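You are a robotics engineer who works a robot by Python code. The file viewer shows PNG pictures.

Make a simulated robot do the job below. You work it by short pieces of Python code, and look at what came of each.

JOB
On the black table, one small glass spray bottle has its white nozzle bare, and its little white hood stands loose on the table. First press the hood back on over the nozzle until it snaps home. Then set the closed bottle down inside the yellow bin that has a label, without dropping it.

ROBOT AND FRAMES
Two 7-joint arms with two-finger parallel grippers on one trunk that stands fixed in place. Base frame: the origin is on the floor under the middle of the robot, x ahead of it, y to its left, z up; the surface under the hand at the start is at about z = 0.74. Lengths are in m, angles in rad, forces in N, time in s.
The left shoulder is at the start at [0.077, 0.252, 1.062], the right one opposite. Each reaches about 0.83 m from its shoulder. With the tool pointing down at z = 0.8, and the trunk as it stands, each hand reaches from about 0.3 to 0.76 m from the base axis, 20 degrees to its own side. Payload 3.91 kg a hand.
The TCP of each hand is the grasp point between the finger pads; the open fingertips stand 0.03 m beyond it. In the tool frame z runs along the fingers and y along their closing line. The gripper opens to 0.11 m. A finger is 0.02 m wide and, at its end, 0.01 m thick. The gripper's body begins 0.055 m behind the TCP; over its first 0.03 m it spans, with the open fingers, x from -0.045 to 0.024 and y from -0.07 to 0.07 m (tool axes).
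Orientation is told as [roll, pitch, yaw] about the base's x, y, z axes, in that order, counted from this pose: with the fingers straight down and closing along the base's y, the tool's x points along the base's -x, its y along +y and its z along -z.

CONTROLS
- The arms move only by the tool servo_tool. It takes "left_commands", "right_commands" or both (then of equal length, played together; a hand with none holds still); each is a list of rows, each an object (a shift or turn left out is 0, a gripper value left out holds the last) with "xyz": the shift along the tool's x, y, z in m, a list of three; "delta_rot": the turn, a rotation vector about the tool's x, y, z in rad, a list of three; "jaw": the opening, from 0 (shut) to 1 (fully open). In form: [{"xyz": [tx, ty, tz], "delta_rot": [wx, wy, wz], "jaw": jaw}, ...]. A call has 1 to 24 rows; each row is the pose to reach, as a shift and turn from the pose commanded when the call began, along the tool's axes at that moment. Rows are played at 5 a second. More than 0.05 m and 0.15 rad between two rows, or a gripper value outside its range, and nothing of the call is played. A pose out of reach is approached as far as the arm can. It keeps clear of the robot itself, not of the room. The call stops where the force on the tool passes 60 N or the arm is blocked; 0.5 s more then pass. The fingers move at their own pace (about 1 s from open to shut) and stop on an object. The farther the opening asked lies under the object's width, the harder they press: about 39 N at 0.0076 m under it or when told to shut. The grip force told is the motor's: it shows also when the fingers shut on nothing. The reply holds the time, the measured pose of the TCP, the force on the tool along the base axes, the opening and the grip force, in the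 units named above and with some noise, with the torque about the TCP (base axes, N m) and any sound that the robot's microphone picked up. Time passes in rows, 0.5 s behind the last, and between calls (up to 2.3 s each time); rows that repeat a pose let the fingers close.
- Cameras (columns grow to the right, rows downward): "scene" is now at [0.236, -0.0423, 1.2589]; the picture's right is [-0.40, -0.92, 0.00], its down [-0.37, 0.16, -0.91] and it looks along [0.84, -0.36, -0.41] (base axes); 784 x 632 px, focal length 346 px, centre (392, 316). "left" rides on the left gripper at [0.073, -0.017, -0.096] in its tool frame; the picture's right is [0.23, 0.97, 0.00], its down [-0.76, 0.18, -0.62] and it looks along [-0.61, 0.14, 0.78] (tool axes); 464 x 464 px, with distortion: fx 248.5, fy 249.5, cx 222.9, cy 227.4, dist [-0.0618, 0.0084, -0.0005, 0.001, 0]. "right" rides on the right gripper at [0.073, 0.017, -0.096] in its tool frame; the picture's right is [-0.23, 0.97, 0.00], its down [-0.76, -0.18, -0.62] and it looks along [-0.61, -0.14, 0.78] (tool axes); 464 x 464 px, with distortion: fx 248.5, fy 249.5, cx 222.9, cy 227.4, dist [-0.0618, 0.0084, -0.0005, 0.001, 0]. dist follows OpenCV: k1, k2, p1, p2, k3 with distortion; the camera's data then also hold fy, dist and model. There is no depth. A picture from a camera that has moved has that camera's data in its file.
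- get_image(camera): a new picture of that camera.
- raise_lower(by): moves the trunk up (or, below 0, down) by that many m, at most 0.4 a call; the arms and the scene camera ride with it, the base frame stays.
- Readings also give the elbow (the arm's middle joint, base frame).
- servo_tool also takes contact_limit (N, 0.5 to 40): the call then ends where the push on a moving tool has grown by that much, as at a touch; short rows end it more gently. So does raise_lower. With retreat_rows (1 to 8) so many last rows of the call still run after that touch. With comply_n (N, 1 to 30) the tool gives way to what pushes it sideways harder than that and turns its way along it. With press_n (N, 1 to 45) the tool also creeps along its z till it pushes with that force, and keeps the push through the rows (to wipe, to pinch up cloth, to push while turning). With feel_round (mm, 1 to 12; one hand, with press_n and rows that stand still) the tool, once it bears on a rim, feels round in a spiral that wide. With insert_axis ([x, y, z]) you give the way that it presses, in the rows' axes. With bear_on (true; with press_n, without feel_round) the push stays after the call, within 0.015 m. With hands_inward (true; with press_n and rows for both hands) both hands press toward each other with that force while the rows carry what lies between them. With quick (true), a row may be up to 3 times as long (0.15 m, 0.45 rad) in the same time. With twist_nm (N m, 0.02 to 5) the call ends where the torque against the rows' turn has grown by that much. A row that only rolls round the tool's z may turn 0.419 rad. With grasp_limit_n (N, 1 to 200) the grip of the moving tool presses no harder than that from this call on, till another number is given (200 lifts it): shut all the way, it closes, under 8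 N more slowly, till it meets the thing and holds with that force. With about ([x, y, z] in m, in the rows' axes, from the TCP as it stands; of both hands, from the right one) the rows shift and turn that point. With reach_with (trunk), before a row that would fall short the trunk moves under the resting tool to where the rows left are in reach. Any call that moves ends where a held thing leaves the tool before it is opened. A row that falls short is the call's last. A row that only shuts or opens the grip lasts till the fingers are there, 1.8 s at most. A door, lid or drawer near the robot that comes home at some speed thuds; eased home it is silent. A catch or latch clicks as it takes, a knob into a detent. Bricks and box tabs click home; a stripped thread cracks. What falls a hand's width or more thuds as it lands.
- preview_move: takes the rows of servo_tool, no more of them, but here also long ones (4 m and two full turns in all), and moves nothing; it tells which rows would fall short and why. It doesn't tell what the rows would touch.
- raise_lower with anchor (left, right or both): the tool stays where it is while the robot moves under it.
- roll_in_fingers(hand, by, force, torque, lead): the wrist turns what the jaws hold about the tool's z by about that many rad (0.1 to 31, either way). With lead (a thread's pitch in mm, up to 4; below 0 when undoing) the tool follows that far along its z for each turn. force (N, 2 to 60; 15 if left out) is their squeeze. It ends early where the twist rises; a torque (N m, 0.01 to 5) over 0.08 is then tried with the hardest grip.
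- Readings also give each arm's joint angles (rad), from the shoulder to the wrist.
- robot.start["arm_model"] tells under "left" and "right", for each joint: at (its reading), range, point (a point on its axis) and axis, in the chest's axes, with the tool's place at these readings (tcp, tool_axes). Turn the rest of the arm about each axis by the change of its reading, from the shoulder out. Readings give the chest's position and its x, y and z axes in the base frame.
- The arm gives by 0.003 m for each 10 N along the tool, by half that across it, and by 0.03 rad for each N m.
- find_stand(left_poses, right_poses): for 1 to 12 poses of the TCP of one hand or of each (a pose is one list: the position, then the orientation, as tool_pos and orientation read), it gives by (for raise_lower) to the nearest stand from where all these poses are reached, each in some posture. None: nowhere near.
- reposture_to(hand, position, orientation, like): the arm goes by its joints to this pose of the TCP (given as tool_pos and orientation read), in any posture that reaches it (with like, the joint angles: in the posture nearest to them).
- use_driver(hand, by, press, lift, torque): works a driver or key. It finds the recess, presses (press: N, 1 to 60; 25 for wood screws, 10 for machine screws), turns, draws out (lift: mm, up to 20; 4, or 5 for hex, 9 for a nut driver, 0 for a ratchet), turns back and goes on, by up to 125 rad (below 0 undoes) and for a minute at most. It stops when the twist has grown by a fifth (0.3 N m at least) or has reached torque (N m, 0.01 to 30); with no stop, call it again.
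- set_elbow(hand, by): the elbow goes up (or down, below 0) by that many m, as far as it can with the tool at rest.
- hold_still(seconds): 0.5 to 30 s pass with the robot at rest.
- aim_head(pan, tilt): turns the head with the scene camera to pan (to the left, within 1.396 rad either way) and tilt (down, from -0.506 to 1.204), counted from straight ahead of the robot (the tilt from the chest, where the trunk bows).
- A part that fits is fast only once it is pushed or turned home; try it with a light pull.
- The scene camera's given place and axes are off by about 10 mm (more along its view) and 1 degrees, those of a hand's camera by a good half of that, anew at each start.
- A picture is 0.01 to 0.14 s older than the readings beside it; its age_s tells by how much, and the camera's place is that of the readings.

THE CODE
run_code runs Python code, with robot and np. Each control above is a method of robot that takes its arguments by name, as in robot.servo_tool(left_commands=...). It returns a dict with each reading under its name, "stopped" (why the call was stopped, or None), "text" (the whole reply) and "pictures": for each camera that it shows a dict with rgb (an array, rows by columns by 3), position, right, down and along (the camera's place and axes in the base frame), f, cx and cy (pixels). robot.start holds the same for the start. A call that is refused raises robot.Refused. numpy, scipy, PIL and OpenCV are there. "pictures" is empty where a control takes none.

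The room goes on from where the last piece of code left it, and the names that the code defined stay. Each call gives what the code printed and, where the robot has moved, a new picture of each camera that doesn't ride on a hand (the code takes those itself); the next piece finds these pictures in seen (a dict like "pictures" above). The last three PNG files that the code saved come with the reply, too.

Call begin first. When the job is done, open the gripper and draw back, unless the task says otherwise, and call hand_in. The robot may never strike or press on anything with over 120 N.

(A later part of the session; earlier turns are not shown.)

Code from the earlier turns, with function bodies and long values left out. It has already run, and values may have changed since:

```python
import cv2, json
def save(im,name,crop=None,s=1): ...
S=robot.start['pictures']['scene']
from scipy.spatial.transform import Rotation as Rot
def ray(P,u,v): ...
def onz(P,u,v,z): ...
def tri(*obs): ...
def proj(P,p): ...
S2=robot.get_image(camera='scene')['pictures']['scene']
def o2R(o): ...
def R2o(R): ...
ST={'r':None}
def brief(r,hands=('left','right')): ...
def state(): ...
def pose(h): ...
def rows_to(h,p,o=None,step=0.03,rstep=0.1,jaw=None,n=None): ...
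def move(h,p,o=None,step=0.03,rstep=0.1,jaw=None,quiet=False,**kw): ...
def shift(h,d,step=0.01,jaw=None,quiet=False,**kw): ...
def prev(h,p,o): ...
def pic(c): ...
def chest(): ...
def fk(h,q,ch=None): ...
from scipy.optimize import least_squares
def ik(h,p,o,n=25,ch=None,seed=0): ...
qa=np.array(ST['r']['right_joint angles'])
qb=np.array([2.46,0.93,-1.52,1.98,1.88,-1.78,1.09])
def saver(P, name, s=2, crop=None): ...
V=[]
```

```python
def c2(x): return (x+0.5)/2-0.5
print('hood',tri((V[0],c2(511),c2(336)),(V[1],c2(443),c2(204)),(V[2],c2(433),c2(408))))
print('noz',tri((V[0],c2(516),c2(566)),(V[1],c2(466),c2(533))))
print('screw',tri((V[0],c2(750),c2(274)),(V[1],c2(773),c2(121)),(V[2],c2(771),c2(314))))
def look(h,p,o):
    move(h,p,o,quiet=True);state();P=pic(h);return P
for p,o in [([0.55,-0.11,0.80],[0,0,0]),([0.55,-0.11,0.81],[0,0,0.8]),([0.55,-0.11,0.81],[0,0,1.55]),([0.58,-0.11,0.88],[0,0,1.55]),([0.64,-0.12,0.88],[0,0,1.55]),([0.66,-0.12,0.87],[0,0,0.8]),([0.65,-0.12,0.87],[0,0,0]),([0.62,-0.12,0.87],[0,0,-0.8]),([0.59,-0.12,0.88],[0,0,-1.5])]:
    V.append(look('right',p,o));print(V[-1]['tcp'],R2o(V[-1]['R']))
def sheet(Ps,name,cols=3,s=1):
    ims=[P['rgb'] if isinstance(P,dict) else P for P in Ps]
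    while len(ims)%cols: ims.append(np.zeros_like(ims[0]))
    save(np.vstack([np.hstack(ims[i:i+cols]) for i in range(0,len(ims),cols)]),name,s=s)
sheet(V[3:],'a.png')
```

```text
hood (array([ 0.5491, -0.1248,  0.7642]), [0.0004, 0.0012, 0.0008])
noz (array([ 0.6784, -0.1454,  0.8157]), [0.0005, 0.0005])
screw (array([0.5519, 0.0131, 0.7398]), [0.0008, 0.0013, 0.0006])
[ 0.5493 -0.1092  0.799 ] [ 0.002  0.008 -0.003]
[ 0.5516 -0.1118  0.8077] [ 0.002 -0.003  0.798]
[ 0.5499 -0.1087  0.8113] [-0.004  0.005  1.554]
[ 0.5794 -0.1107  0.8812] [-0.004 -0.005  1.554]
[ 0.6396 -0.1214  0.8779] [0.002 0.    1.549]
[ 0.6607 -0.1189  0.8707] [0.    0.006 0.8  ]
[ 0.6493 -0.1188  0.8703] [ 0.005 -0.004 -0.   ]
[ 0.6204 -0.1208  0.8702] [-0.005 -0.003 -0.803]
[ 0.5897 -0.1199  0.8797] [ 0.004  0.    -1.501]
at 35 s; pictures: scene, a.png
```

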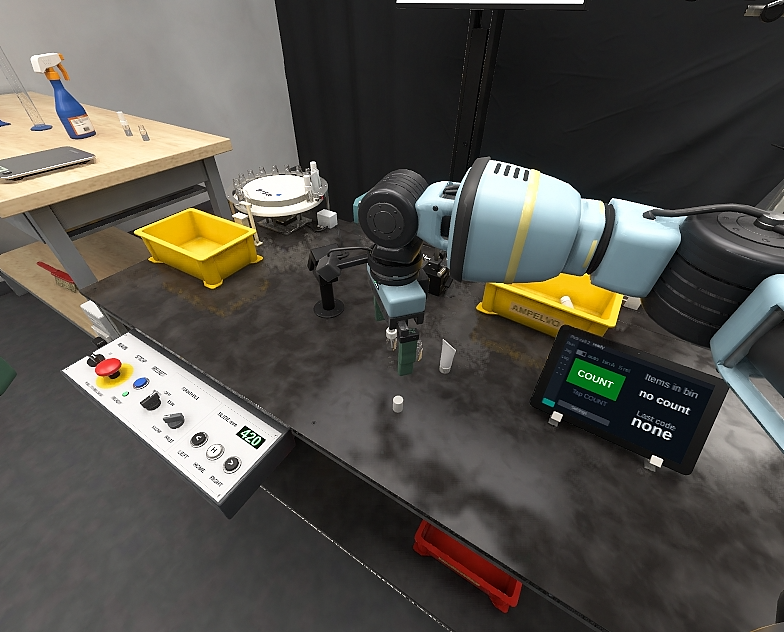

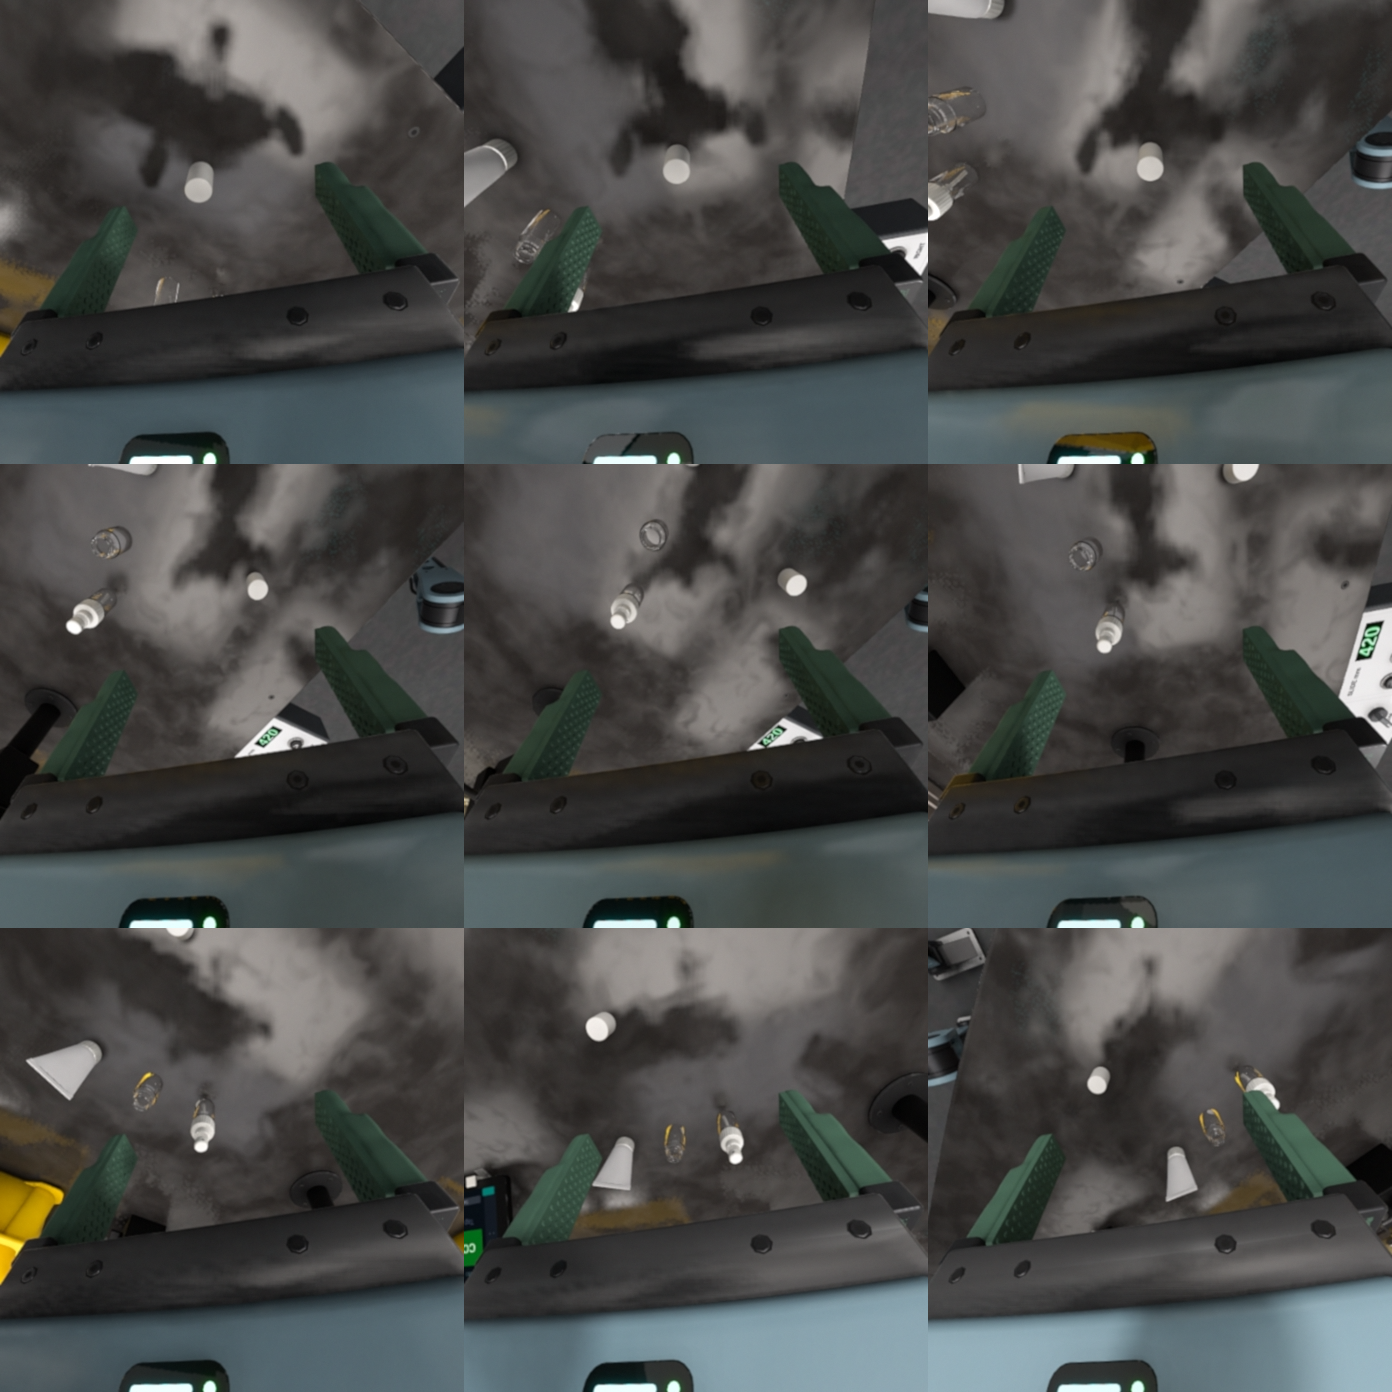

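```python
H0=np.array([0.5491,-0.1248,0.7642]);N0=np.array([0.6784,-0.1454,0.8157])
def crop(P,uv,hw=24,s=6):
    M=np.array([[s,0,(hw-uv[0])*s],[0,s,(hw-uv[1])*s]],float)
    return cv2.warpAffine(P['rgb'],M,(2*hw*s,2*hw*s),flags=cv2.INTER_CUBIC)
def topface(P,p,rad):
    # fit the centre of a bright horizontal disc by edge strength along its outline
    g=cv2.GaussianBlur(P['rgb'].astype(np.float32).mean(2),(0,0),0.6)
    from scipy.ndimage import map_coordinates as mc
    from scipy.optimize import minimize
    a=np.linspace(0,2*np.pi,48,endpoint=False)
    c=proj(P,p)
    if not(12<c[0]<452 and 12<c[1]<452): return None
    ring=np.array([proj(P,p+rad*np.array([np.cos(t),np.sin(t),0])) for t in a])-c
    nrm=ring/np.linalg.norm(ring,axis=1)[:,None]
    def sc(x):
        q=c+x[:2]+ring*x[2];i=q-nrm*0.8;o=q+nrm*0.8
        d=mc(g,[i[:,1],i[:,0]],order=1)-mc(g,[o[:,1],o[:,0]],order=1)
        return -np.mean(np.sign(d)*np.sqrt(np.abs(d)+1e-6))
    best=min(([dx,dy,1.] for dx in np.arange(-9,9.1,1) for dy in np.arange(-9,9.1,1)),key=lambda x:sc(np.array(x)))
    s=minimize(sc,best,method='Nelder-Mead',options=dict(initial_simplex=np.array(best)+np.array([[0,0,0],[.5,0,0],[0,.5,0],[0,0,.05]]),xatol=.01))
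    return c+s.x[:2],s.x[2],-s.fun,ring*s.x[2]
OB={'H':{},'N':{}}
for key,p,rad in(('H',H0,0.0082),('N',N0,0.0048)):
    ims=[]
    for i,P in enumerate(V):
        t=topface(P,p,rad)
        if t is None: ims.append(np.zeros((288,288,3),np.uint8));continue
        im=crop(P,t[0]);
        for q in t[3][::2]: cv2.circle(im,tuple(np.round((q+24)*6).astype(int).tolist()),1,(255,0,0),-1)
        ims.append(im);OB[key][i]=t[0];print(key,i,t[0],t[0]-proj(P,p),round(t[1]*rad,4),round(t[2],1))
    sheet(ims,key+'.png',4)
```

```text
H 0 [255.3082 168.1577] [0.4024 0.3875] 0.0084 8.4
H 1 [221.2204 101.7972] [-1.5169  0.2678] 0.0084 8.8
H 2 [215.9623 203.7933] [ 0.6787 -0.0059] 0.0084 8.3
H 3 [197.901  190.2783] [ 1.1819 -1.526 ] 0.0084 6.5
H 4 [211.9833 171.3768] [5.0873 6.6783] 0.008 6.2
H 5 [221.7533 168.6611] [ 1.7335 11.5227] 0.0079 7.0
H 6 [257.4804 125.5242] [1.0526 9.2748] 0.008 7.9
H 7 [332.0406 121.1233] [-1.2396  9.8798] 0.0081 8.5
H 10 [132.6809 100.9936] [-6.0549 -1.1476] 0.0084 8.7
H 11 [168.4595 156.6107] [-8.4217  1.8404] 0.0085 8.4
N 0 [257.9882 283.1828] [0.4177 0.0853] 0.0055 9.1
N 1 [232.8222 266.1544] [-0.2169  0.4278] 0.0054 9.1
N 2 [223.7182 354.8534] [-3.1571  5.657 ] 0.0039 1.1
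N 3 [214.0622 369.7941] [-1.2235 -3.3553] 0.0048 1.4
N 4 [ 85.1278 335.6859] [-1.0645  7.6121] 0.0048 1.2
N 6 [ 73.1663 162.995 ] [-0.4854  6.6273] 0.005 9.3
N 7 [153.2326 157.6467] [-6.3749  8.1883] 0.0046 7.7
N 8 [175.8586 182.3202] [-1.7626  7.2248] 0.0047 7.9
N 9 [200.5421 218.4656] [1.1519 3.5847] 0.005 9.0
N 10 [271.4747 230.1928] [ 1.4374 -2.6357] 0.0052 9.1
N 11 [348.3255 176.0426] [ 1.8685 -6.5363] 0.0023 7.7
at 35 s; pictures: H.png, N.png
```

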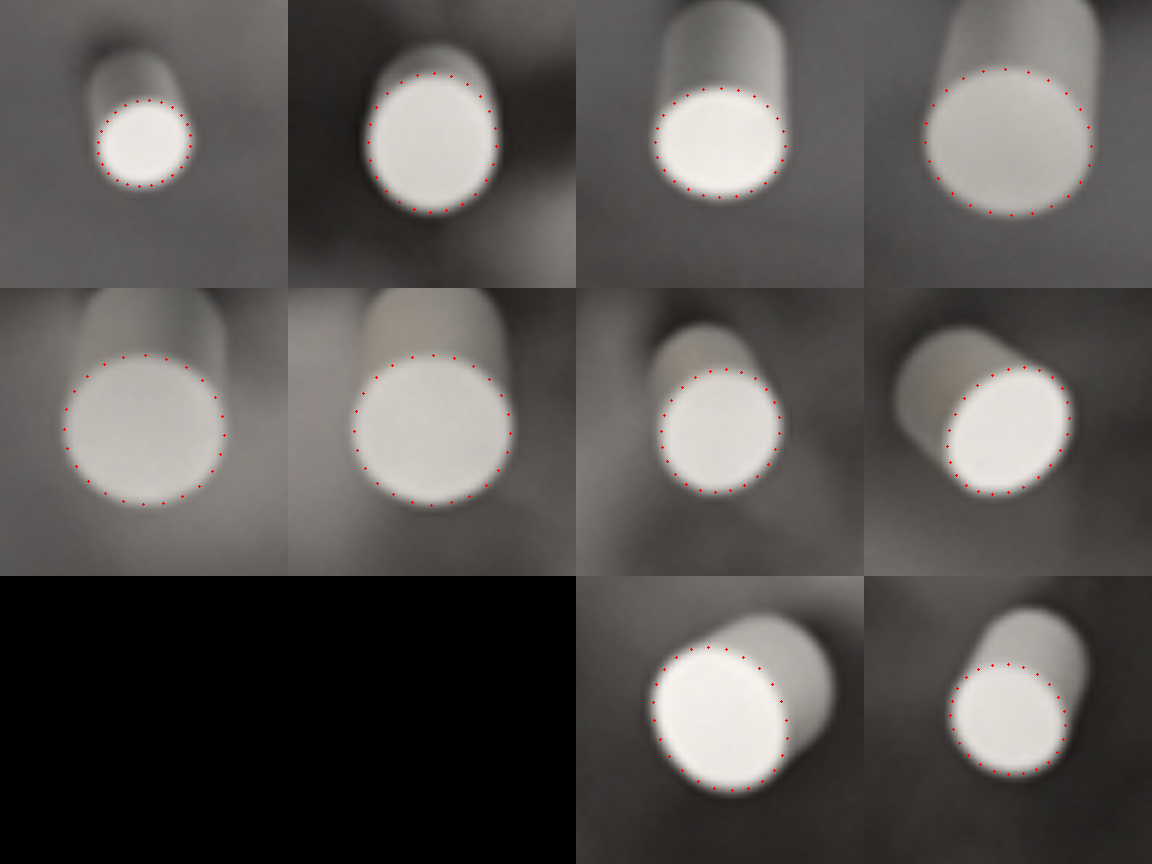

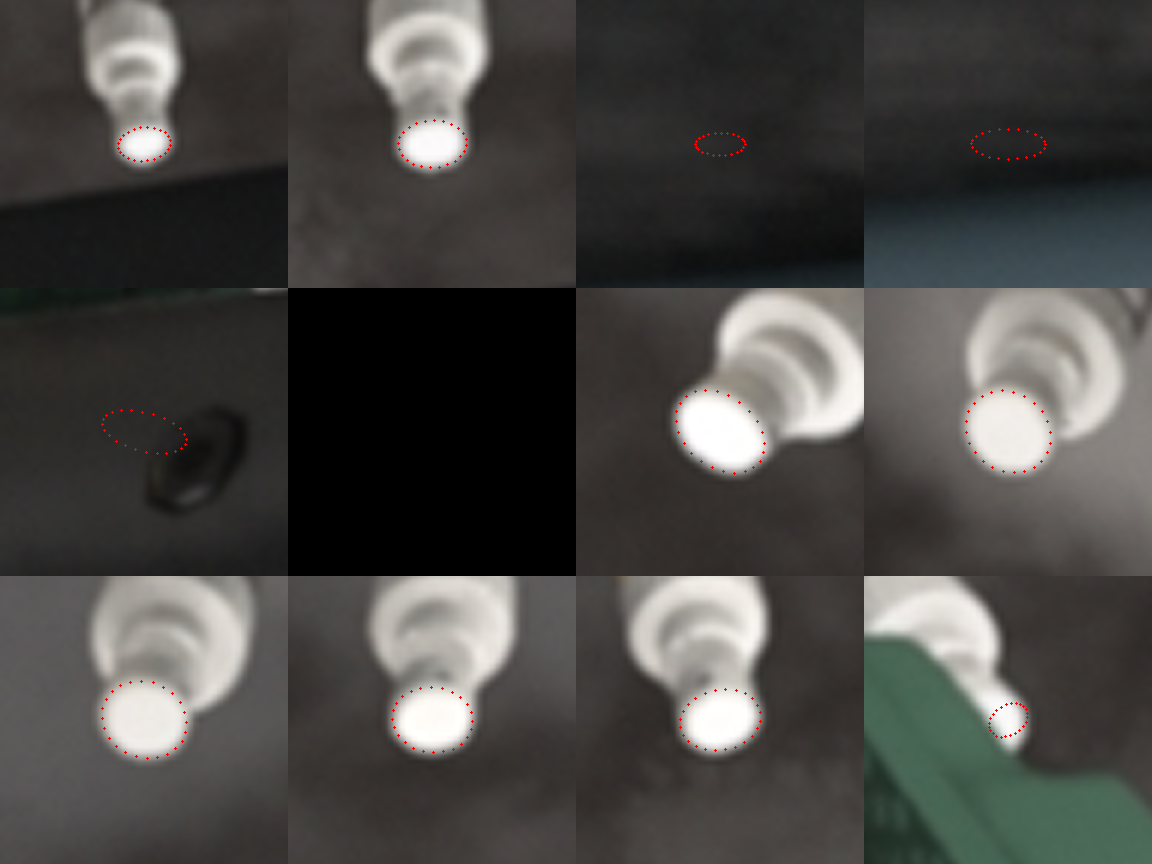

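```python
for i in (2,3,4,11): OB['N'].pop(i,None)
def corr(P,x):
    C=np.array([P['right'],P['down'],P['along']]).T
    u,_,vt=np.linalg.svd(C);C=u@vt
    Q=dict(P);Q['position']=np.array(P['position'])+C@x[:3];C2=C@Rot.from_rotvec(x[3:6]).as_matrix()
    Q['right'],Q['down'],Q['along']=C2.T;return Q
def bundle(V,OB,init):
    keys=list(init)
    def f(x):
        res=[]
        for k,key in enumerate(keys):
            for i,uv in OB[key].items(): res+=list((proj(corr(V[i],x),x[6+3*k:9+3*k])-uv)/0.5)
        return np.r_[res,x[:3]/0.006,x[3:6]/0.012]
    s=least_squares(f,np.r_[np.zeros(6),np.concatenate([init[k] for k in keys])],x_scale=0.001)
    sd=np.sqrt(np.diag(np.linalg.inv(s.jac.T@s.jac)))
    print('x',s.x,'\nsd',sd,'\nres',(s.fun[:-6]*0.5).round(2))
    return s.x
X=bundle(V,OB,dict(H=H0,N=N0));XR=X[:6]
for P in V[3:]:
    C=np.array([P['right'],P['down'],P['along']]).T
    print(P['R'].T@(P['position']-P['tcp']),Rot.from_matrix(P['R'].T@C).as_rotvec(),P['age_s'])
```

```text
x [ 0.0031 -0.0014 -0.0029  0.0086 -0.0011  0.0087  0.5454 -0.1202  0.765
  0.6831 -0.143   0.8085] 
sd [0.0006 0.0036 0.0046 0.0027 0.0027 0.0023 0.0002 0.0002 0.0059 0.0004
 0.0002 0.0059] 
res [-0.13 -0.14  1.34 -0.21  0.04 -0.06 -0.43  0.87 -0.64 -1.23  0.59  0.27
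 -0.57  0.8  -0.1  -0.31 -0.1   0.31 -0.21 -0.41 -0.56 -0.02  0.74 -0.05
 -0.06  0.64  0.11 -0.91 -0.31  0.35  0.77 -0.52 -0.47  0.59]
[ 0.0708  0.0169 -0.0953] [-0.4801 -0.6024  1.7236] 0.043
[ 0.0709  0.0166 -0.097 ] [-0.4771 -0.603   1.7225] 0.021
[ 0.0742  0.0163 -0.0964] [-0.4778 -0.6039  1.7233] 0.032
[ 0.074   0.016  -0.0954] [-0.4794 -0.6017  1.7243] 0.029
[ 0.0732  0.0154 -0.0965] [-0.4778 -0.605   1.7232] 0.026
[ 0.0735  0.0153 -0.0954] [-0.481  -0.6042  1.7234] 0.021
[ 0.0718  0.0149 -0.0958] [-0.4747 -0.6023  1.7222] 0.032
[ 0.0717  0.0169 -0.0951] [-0.4786 -0.6004  1.7243] 0.042
[ 0.0724  0.0178 -0.0959] [-0.4781 -0.6007  1.7235] 0.021
at 35 s; pictures: none, as the robot has not moved
```

```python
n0=len(V)
for p,o in [([0.58,-0.12,0.88],[0,0,0]),([0.56,-0.12,0.86],[0,-0.5,0]),([0.66,-0.13,0.86],[0,-0.7,0]),([0.66,-0.13,0.88],[-0.45,0,0]),([0.58,-0.15,0.88],[0.4,0,0]),([0.58,-0.12,0.88],[-0.45,0.1,0])]:
    V.append(look('right',p,o));print(V[-1]['tcp'],R2o(V[-1]['R']),ST['r']['right_elbow'])
sheet(V[n0:],'a.png')
move('right',[0.56,-0.25,0.98],[0,-0.2,-0.4])
B=[]
B.append(look('right',[0.66,-0.42,0.98],[0,-0.3,-0.7]));brief(ST['r'],('right',));save(B[-1],'b.png',s=2)
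```

```text
[ 0.5807 -0.1193  0.8814] [0.002 0.005 0.   ] [0.3908, -0.3629, 1.0716]
[ 0.5596 -0.1205  0.8579] [-0.002 -0.497  0.001] [0.3728, -0.409, 1.0676]
[ 0.6604 -0.1303  0.8601] [-0.002 -0.705  0.003] [0.3804, -0.3901, 1.0609]
[ 0.66   -0.1299  0.8824] [-0.447  0.005  0.002] [0.4105, -0.2286, 1.0723]
[ 0.5797 -0.1504  0.8783] [ 0.398 -0.003 -0.002] [0.3546, -0.4357, 1.0312]
[ 0.5805 -0.1197  0.8798] [-0.447  0.102  0.004] [0.4076, -0.2797, 1.0964]
right [0.5604, -0.2511, 0.9813] [0.002, -0.198, -0.404] F [0.9, -0.5, 0.0] T [0.0, 0.01, -0.01] w 0.1101 g 0.1 elb [0.3224, -0.4656, 1.1305]
t 53.4 stopped None ["right joints allow a turn about the tool's z of: [1.571, -4.189]"]
right [0.6569, -0.4186, 0.978] [-0.004, -0.307, -0.694] F [-0.5, 0.3, 0.2] T [0.03, 0.0, -0.01] w 0.1101 g 0.1 elb [0.3186, -0.4741, 1.1192]
t 55.8 stopped None []
at 56 s; pictures: scene, a.png, b.png
```

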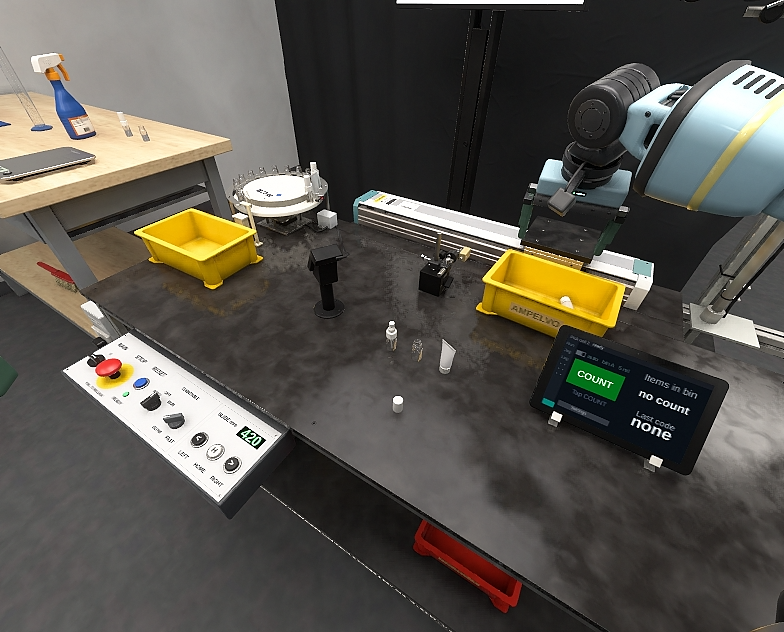

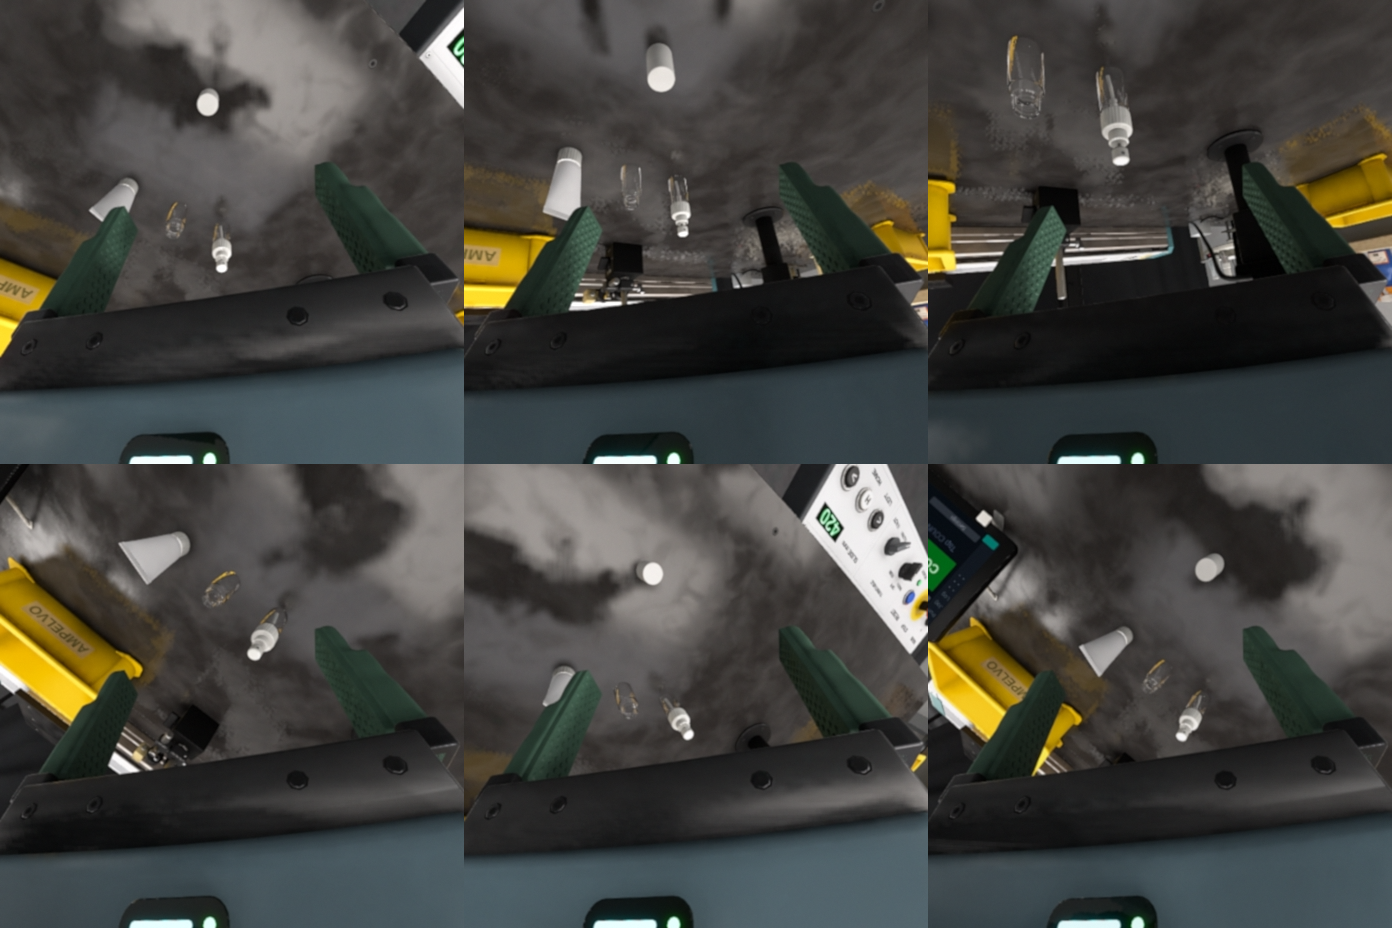

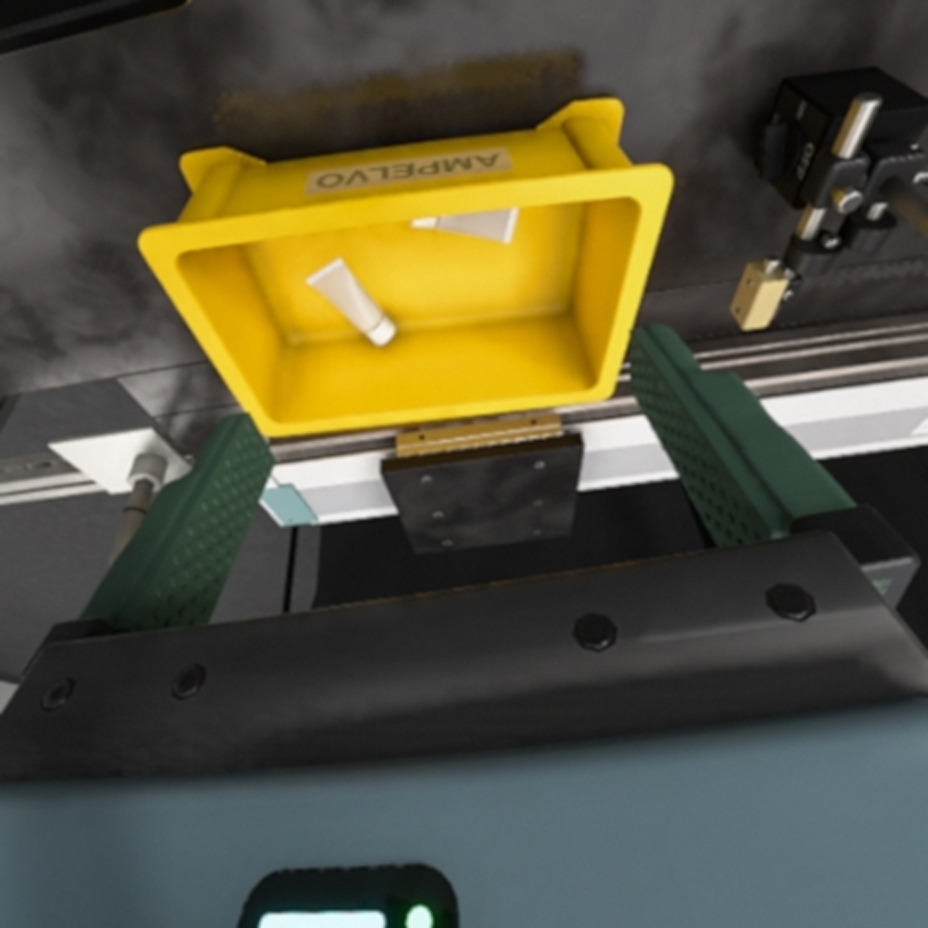

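```python
B.append(look('right',[0.74,-0.50,0.98],[0,-0.55,-0.7]));brief(ST['r'],('right',));save(B[-1],'b.png',s=2)
B.append(look('right',[0.70,-0.33,0.97],[0,-0.35,-1.0]));brief(ST['r'],('right',));save(B[-1],'c.png',s=2)
for key,p,rad in(('H',X[6:9],0.0082),('N',X[9:12],0.0049)):
    for i in range(n0,len(V)):
        t=topface(corr(V[i],XR),p,rad)
        if t is None or t[2]<6: continue
        OB[key][i]=t[0];print(key,i,t[0],t[0]-proj(corr(V[i],XR),p),round(t[1]*rad,4),round(t[2],1))
X=bundle(V,OB,dict(H=H0,N=N0));XR=X[:6]
save(V[n0+2],'a.png',(60,20,240,200),6)
```

```text
right [0.7404, -0.5006, 0.9803] [0.001, -0.548, -0.708] F [0.3, 0.2, 0.2] T [0.01, 0.01, 0.01] w 0.1101 g 0.1 elb [0.3595, -0.4236, 1.1073]
t 57.6 stopped None []
right [0.7, -0.3307, 0.9715] [0.003, -0.349, -0.999] F [0.0, 0.3, 0.4] T [0.01, 0.02, -0.03] w 0.1101 g 0.1 elb [0.3782, -0.384, 1.1183]
t 59.8 stopped None []
H 12 [207.2144 104.4212] [0.4648 1.378 ] 0.0084 9.0
H 13 [196.9538  79.3171] [-1.0962 -1.1361] 0.0083 8.1
H 16 [188.422 109.467] [-2.3221  1.951 ] 0.0082 8.0
H 17 [277.4098 105.7379] [-0.6578 -0.3074] 0.0084 7.2
N 12 [221.3065 268.0014] [0.8711 1.0808] 0.0056 9.4
N 13 [218.6447 233.6525] [-0.2843 -0.2042] 0.0059 9.1
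N 14 [192.821 160.617] [-1.7875 -0.4767] 0.0055 8.6
N 15 [253.5172 190.0601] [-0.4897  0.0584] 0.0054 9.0
N 16 [224.2066 270.7589] [-1.5912  1.3084] 0.0055 9.3
N 17 [252.8064 272.5144] [-0.0848  0.0713] 0.0055 8.7
x [ 0.0034 -0.002  -0.0021  0.0111 -0.0031  0.0125  0.5453 -0.1202  0.7632
  0.683  -0.1435  0.807 ] 
sd [0.0005 0.0005 0.0004 0.0022 0.0022 0.0019 0.0002 0.0001 0.0004 0.0003
 0.0002 0.0004] 
res [-0.24 -0.05  0.94  0.15  0.04 -0.14 -0.52  0.76 -0.74 -1.32  0.55  0.23
 -0.83  0.94 -0.6  -0.49 -0.11  1.15 -0.18  0.12 -0.79 -0.93  0.17  0.13
  1.21 -1.19  1.18  0.42 -0.49  0.24  0.55  0.2   0.02  0.93 -0.03 -0.98
 -0.85  0.39  0.24 -0.16 -0.84  1.03 -1.05 -0.77 -0.14  0.19  0.35 -0.14
  0.61 -0.1   0.87 -0.7   0.62  0.03]
at 60 s; pictures: scene, b.png, c.png, a.png
```

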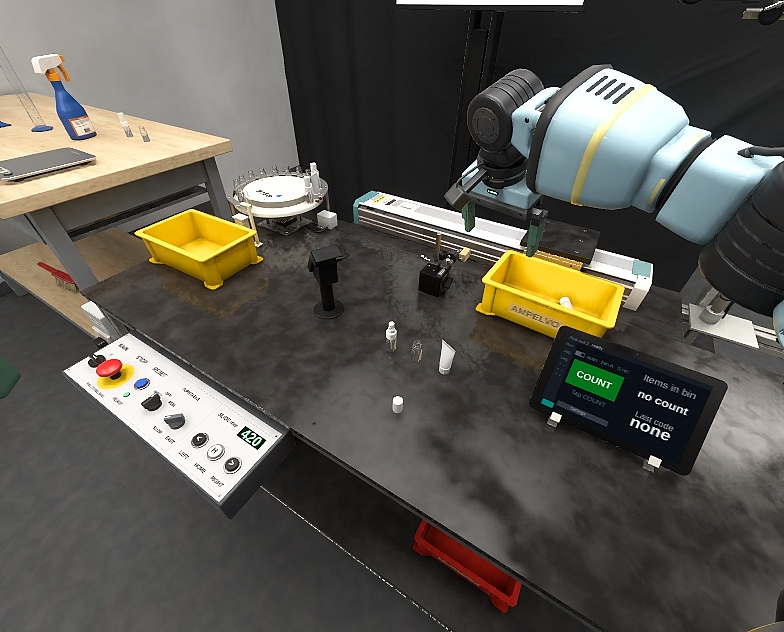

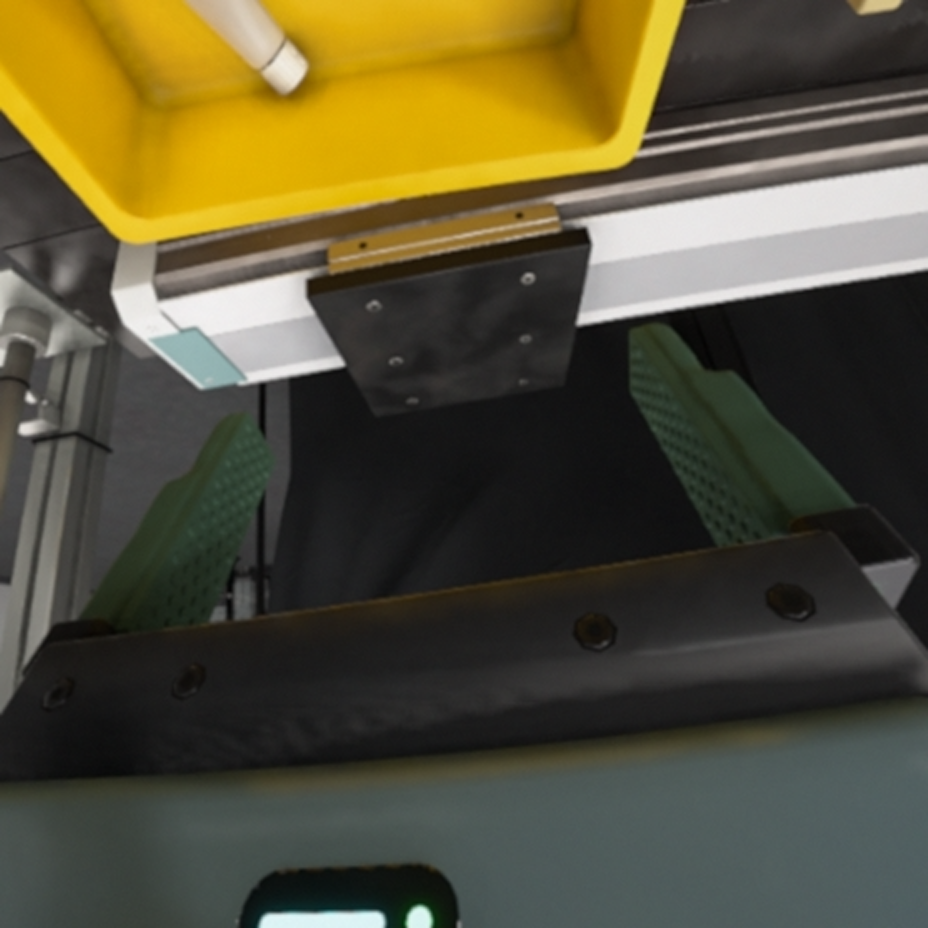

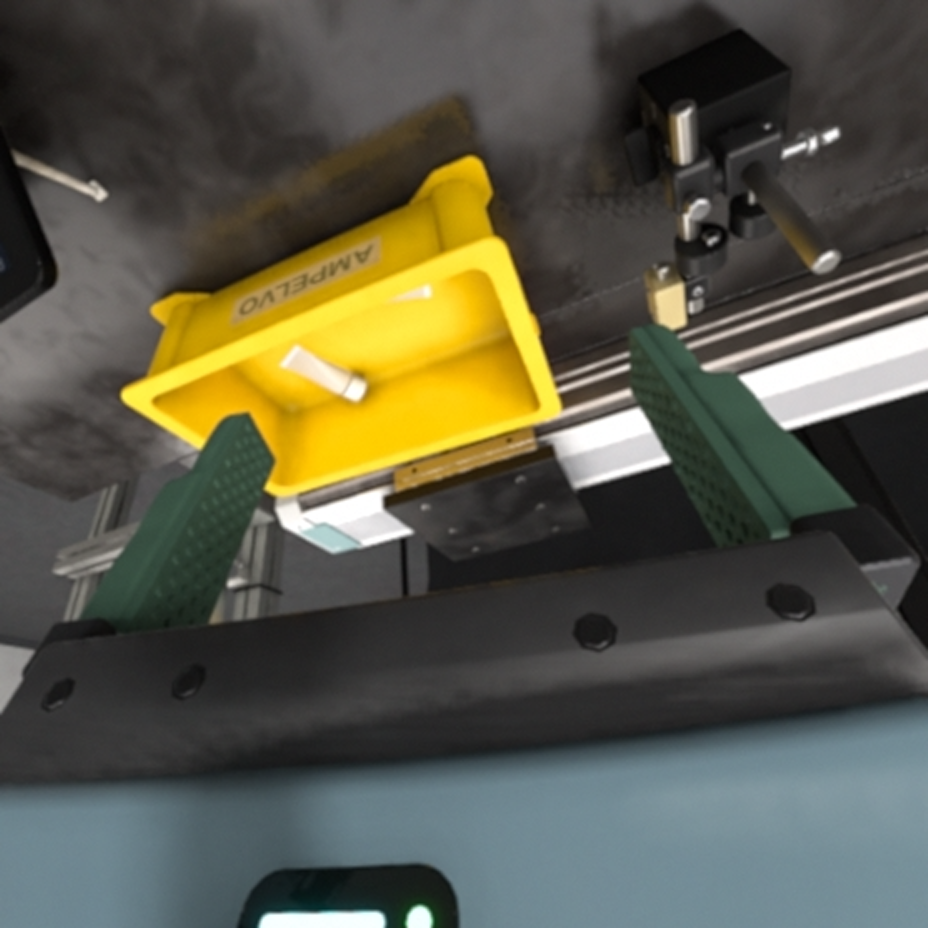

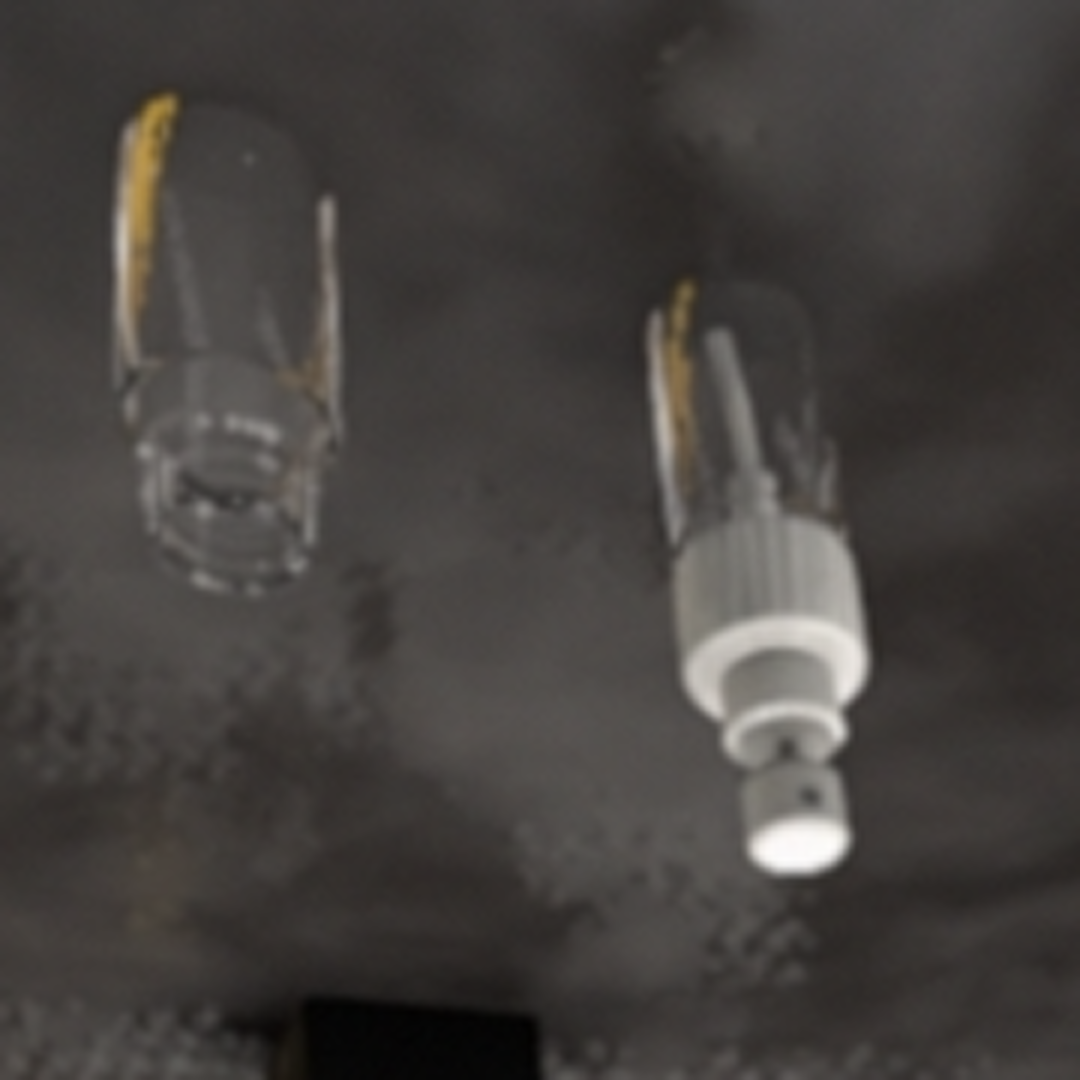

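```python
Bc=[corr(P,XR) for P in B]
def T2(*a): return tri(*[(Bc[i],c2(u),c2(v)) for i,u,v in a])
print('rim outer FL',T2((0,672,168),(2,501,238)))
print('rim outer FR',T2((0,137,232),(2,120,394)))
print('rim outer BL',T2((0,610,399),(1,631,165),(2,562,416)))
print('rim outer BR',T2((0,268,438),(1,125,244),(2,274,497)))
print('rim inner FL',T2((0,640,199),(2,487,270)))
print('rim inner FR',T2((0,177,256),(2,152,399)))
print('floor BL',T2((0,572,310),(1,574,35),(2,512,333)))
print('floor BR',T2((0,286,340),(1,152,98),(2,288,409)))
print('tube1 cap',T2((0,384,336),(1,290,75),(2,357,391)))
print('tube1 tail',T2((0,340,258),(2,297,345)),T2((0,306,281),(2,280,366)))
print('tube2 tail',T2((0,510,242),(2,430,297)))
for uv in [(415,222),(518,208),(510,242)]: print('tube2',onz(Bc[0],c2(uv[0]),c2(uv[1]),0.752))
print('post top',onz(Bc[2],c2(825),c2(262),0.87),'sensor',T2((0,755,322),(2,672,322),(1,875,8)))
P=corr(V[n0+2],XR);Hc=X[6:9];Nc=X[9:12]
im=cv2.resize(P['rgb'][20:200,60:240],None,fx=6,fy=6,interpolation=cv2.INTER_CUBIC)
def ringdraw(im,P,c,rad,off,s,col=(255,0,0),n=40):
    for t in np.linspace(0,2*np.pi,n,endpoint=False):
        q=(proj(P,np.array(c)+rad*np.array([np.cos(t),np.sin(t),0]))-off+0.5)*s-0.5
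        cv2.circle(im,tuple(np.round(q).astype(int).tolist()),1,col,-1)
for z,rad in[(0.807,0.005),(0.7985,0.005),(0.7925,0.0065),(0.7845,0.0065),(0.7845,0.01),(0.772,0.01),(0.74,0.01)]:
    ringdraw(im,P,[Nc[0],Nc[1],z],rad,np.array([60,20]),6)
save(im,'a.png')
P=corr(V[n0+1],XR)
im=cv2.resize(P['rgb'][20:110,150:240],None,fx=10,fy=10,interpolation=cv2.INTER_CUBIC)
for z in (Hc[2],0.74): ringdraw(im,P,[Hc[0],Hc[1],z],0.0082,np.array([150,20]),10)
save(im,'b.png')
```

```text
rim outer FL (array([ 0.7528, -0.3519,  0.8255]), [0.0007, 0.0007])
rim outer FR (array([ 0.5676, -0.5136,  0.8271]), [0.0003, 0.0003])
rim outer BL (array([ 0.857 , -0.4692,  0.8267]), [0.0006, 0.0001, 0.0006])
rim outer BR (array([ 0.6717, -0.6225,  0.8328]), [0.0014, 0.0027, 0.0041])
rim inner FL (array([ 0.7529, -0.3697,  0.8263]), [0.0011, 0.0011])
rim inner FR (array([ 0.5855, -0.5177,  0.8251]), [0.0003, 0.0003])
floor BL (array([ 0.827 , -0.4607,  0.7611]), [0.0015, 0.0029, 0.0029])
floor BR (array([ 0.6719, -0.6096,  0.7467]), [0.0014, 0.0021, 0.0006])
tube1 cap (array([ 0.7245, -0.5526,  0.7632]), [0.001, 0.0008, 0.0011])
tube1 tail (array([ 0.6705, -0.5194,  0.7546]), [0.0001, 0.0001]) (array([ 0.6602, -0.5497,  0.7513]), [0.0001, 0.0001])
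tube2 tail (array([ 0.7534, -0.4462,  0.7587]), [0.0001, 0.0001])
tube2 [ 0.6978 -0.4725  0.752 ]
tube2 [ 0.7452 -0.4285  0.752 ]
tube2 [ 0.7569 -0.4486  0.752 ]
post top [ 0.876  -0.2941  0.87  ] sensor (array([ 0.878 , -0.3729,  0.8253]), [0.0003, 0.0009, 0.0009])
at 60 s; pictures: a.png, b.png
```

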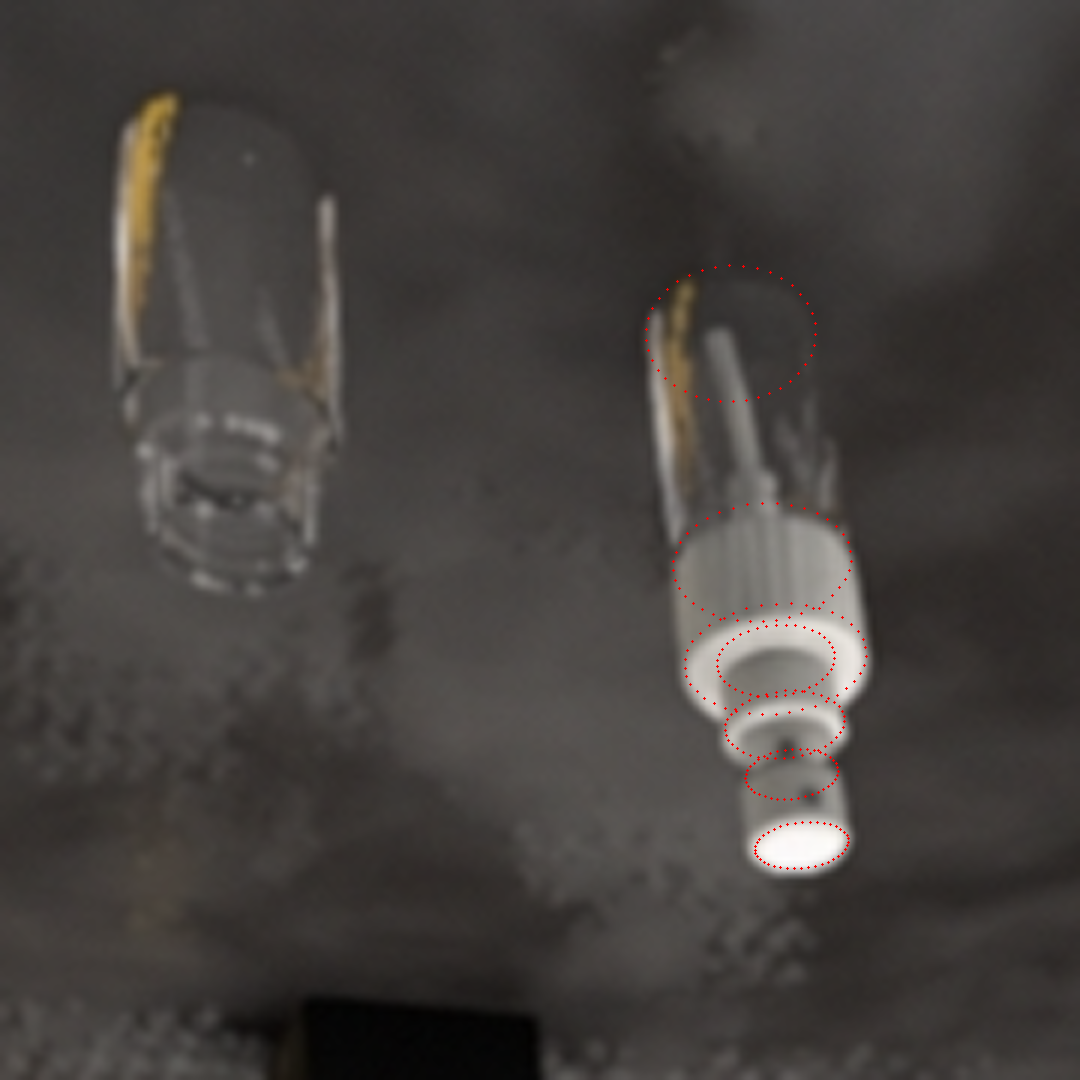

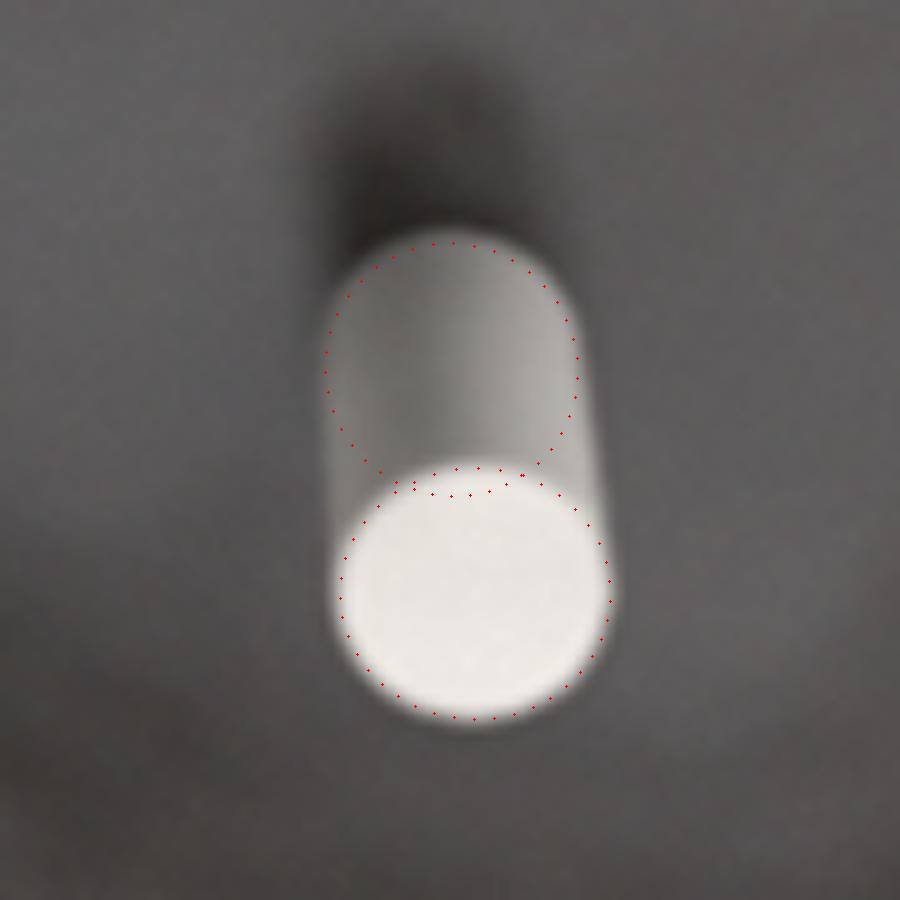

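```python
def avg(n=5):
    rs=[robot.hold_still(seconds=0.5) for _ in range(n)];r=dict(rs[-1])
    for h in('left','right'):
        for k in('_tool_pos','_orientation','_ft_force','_wrist_torque','_grip_width'):
            r[h+k]=np.mean([x[h+k] for x in rs],0).round(5).tolist()
    ST['r']=r;return r
def fine(h,p,o,n=5,**kw):
    avg(n);move(h,p,o,step=0.01,quiet=True,**kw);avg(n);brief(ST['r'],(h,))
def rpic(n=3):
    Ps=[pic('right') for _ in range(n)];P=dict(Ps[-1])
    P['rgb']=np.mean([p['rgb'].astype(float) for p in Ps],0).round().astype(np.uint8)
    for k in('position','right','down','along'): P[k]=np.mean([p[k] for p in Ps],0)
    P['spread']=np.std([p['position'] for p in Ps],0)
    return corr(P,XR)
move('right',[0.57,-0.17,0.92],[0,0,0],quiet=True)
move('right',[Hc[0],Hc[1],0.83],[0,0,0],jaw=0.32,quiet=True)
fine('right',[Hc[0],Hc[1],0.803],[0,0,0])
P=rpic();print(P['spread'])
t=topface(P,Hc,0.0082);print(t[:3],onz(P,*t[0],Hc[2]))
im=cv2.resize(P['rgb'][110:290,130:310],None,fx=5,fy=5,interpolation=cv2.INTER_CUBIC)
ringdraw(im,P,Hc,0.0082,np.array([130,110]),5)
for sy in(-1,1):
  for sx in(-1,1):
    q=P['tcp']+P['R']@np.array([sx*0.01,sy*ST['r']['right_grip_width']/2,0.03]);q=(proj(P,q)-[130,110]+.5)*5-.5
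    cv2.circle(im,tuple(np.round(q).astype(int).tolist()),3,(0,255,255),-1)
save(im,'a.png')
```

```text
right [0.5449, -0.1198, 0.8027] [0.002, 0.0, -0.003] F [0.22, 0.12, -0.18] T [-0.02, -0.002, 0.008] w 0.0356 g 0.0 elb [0.3855, -0.3787, 1.0343]
t 70.0 stopped None []
[0. 0. 0.]
(array([218.0489, 192.4101]), np.float64(1.0067599300410666), np.float64(5.572622299194336)) [ 0.5454 -0.1202  0.7632]
at 70 s; pictures: scene, a.png
```

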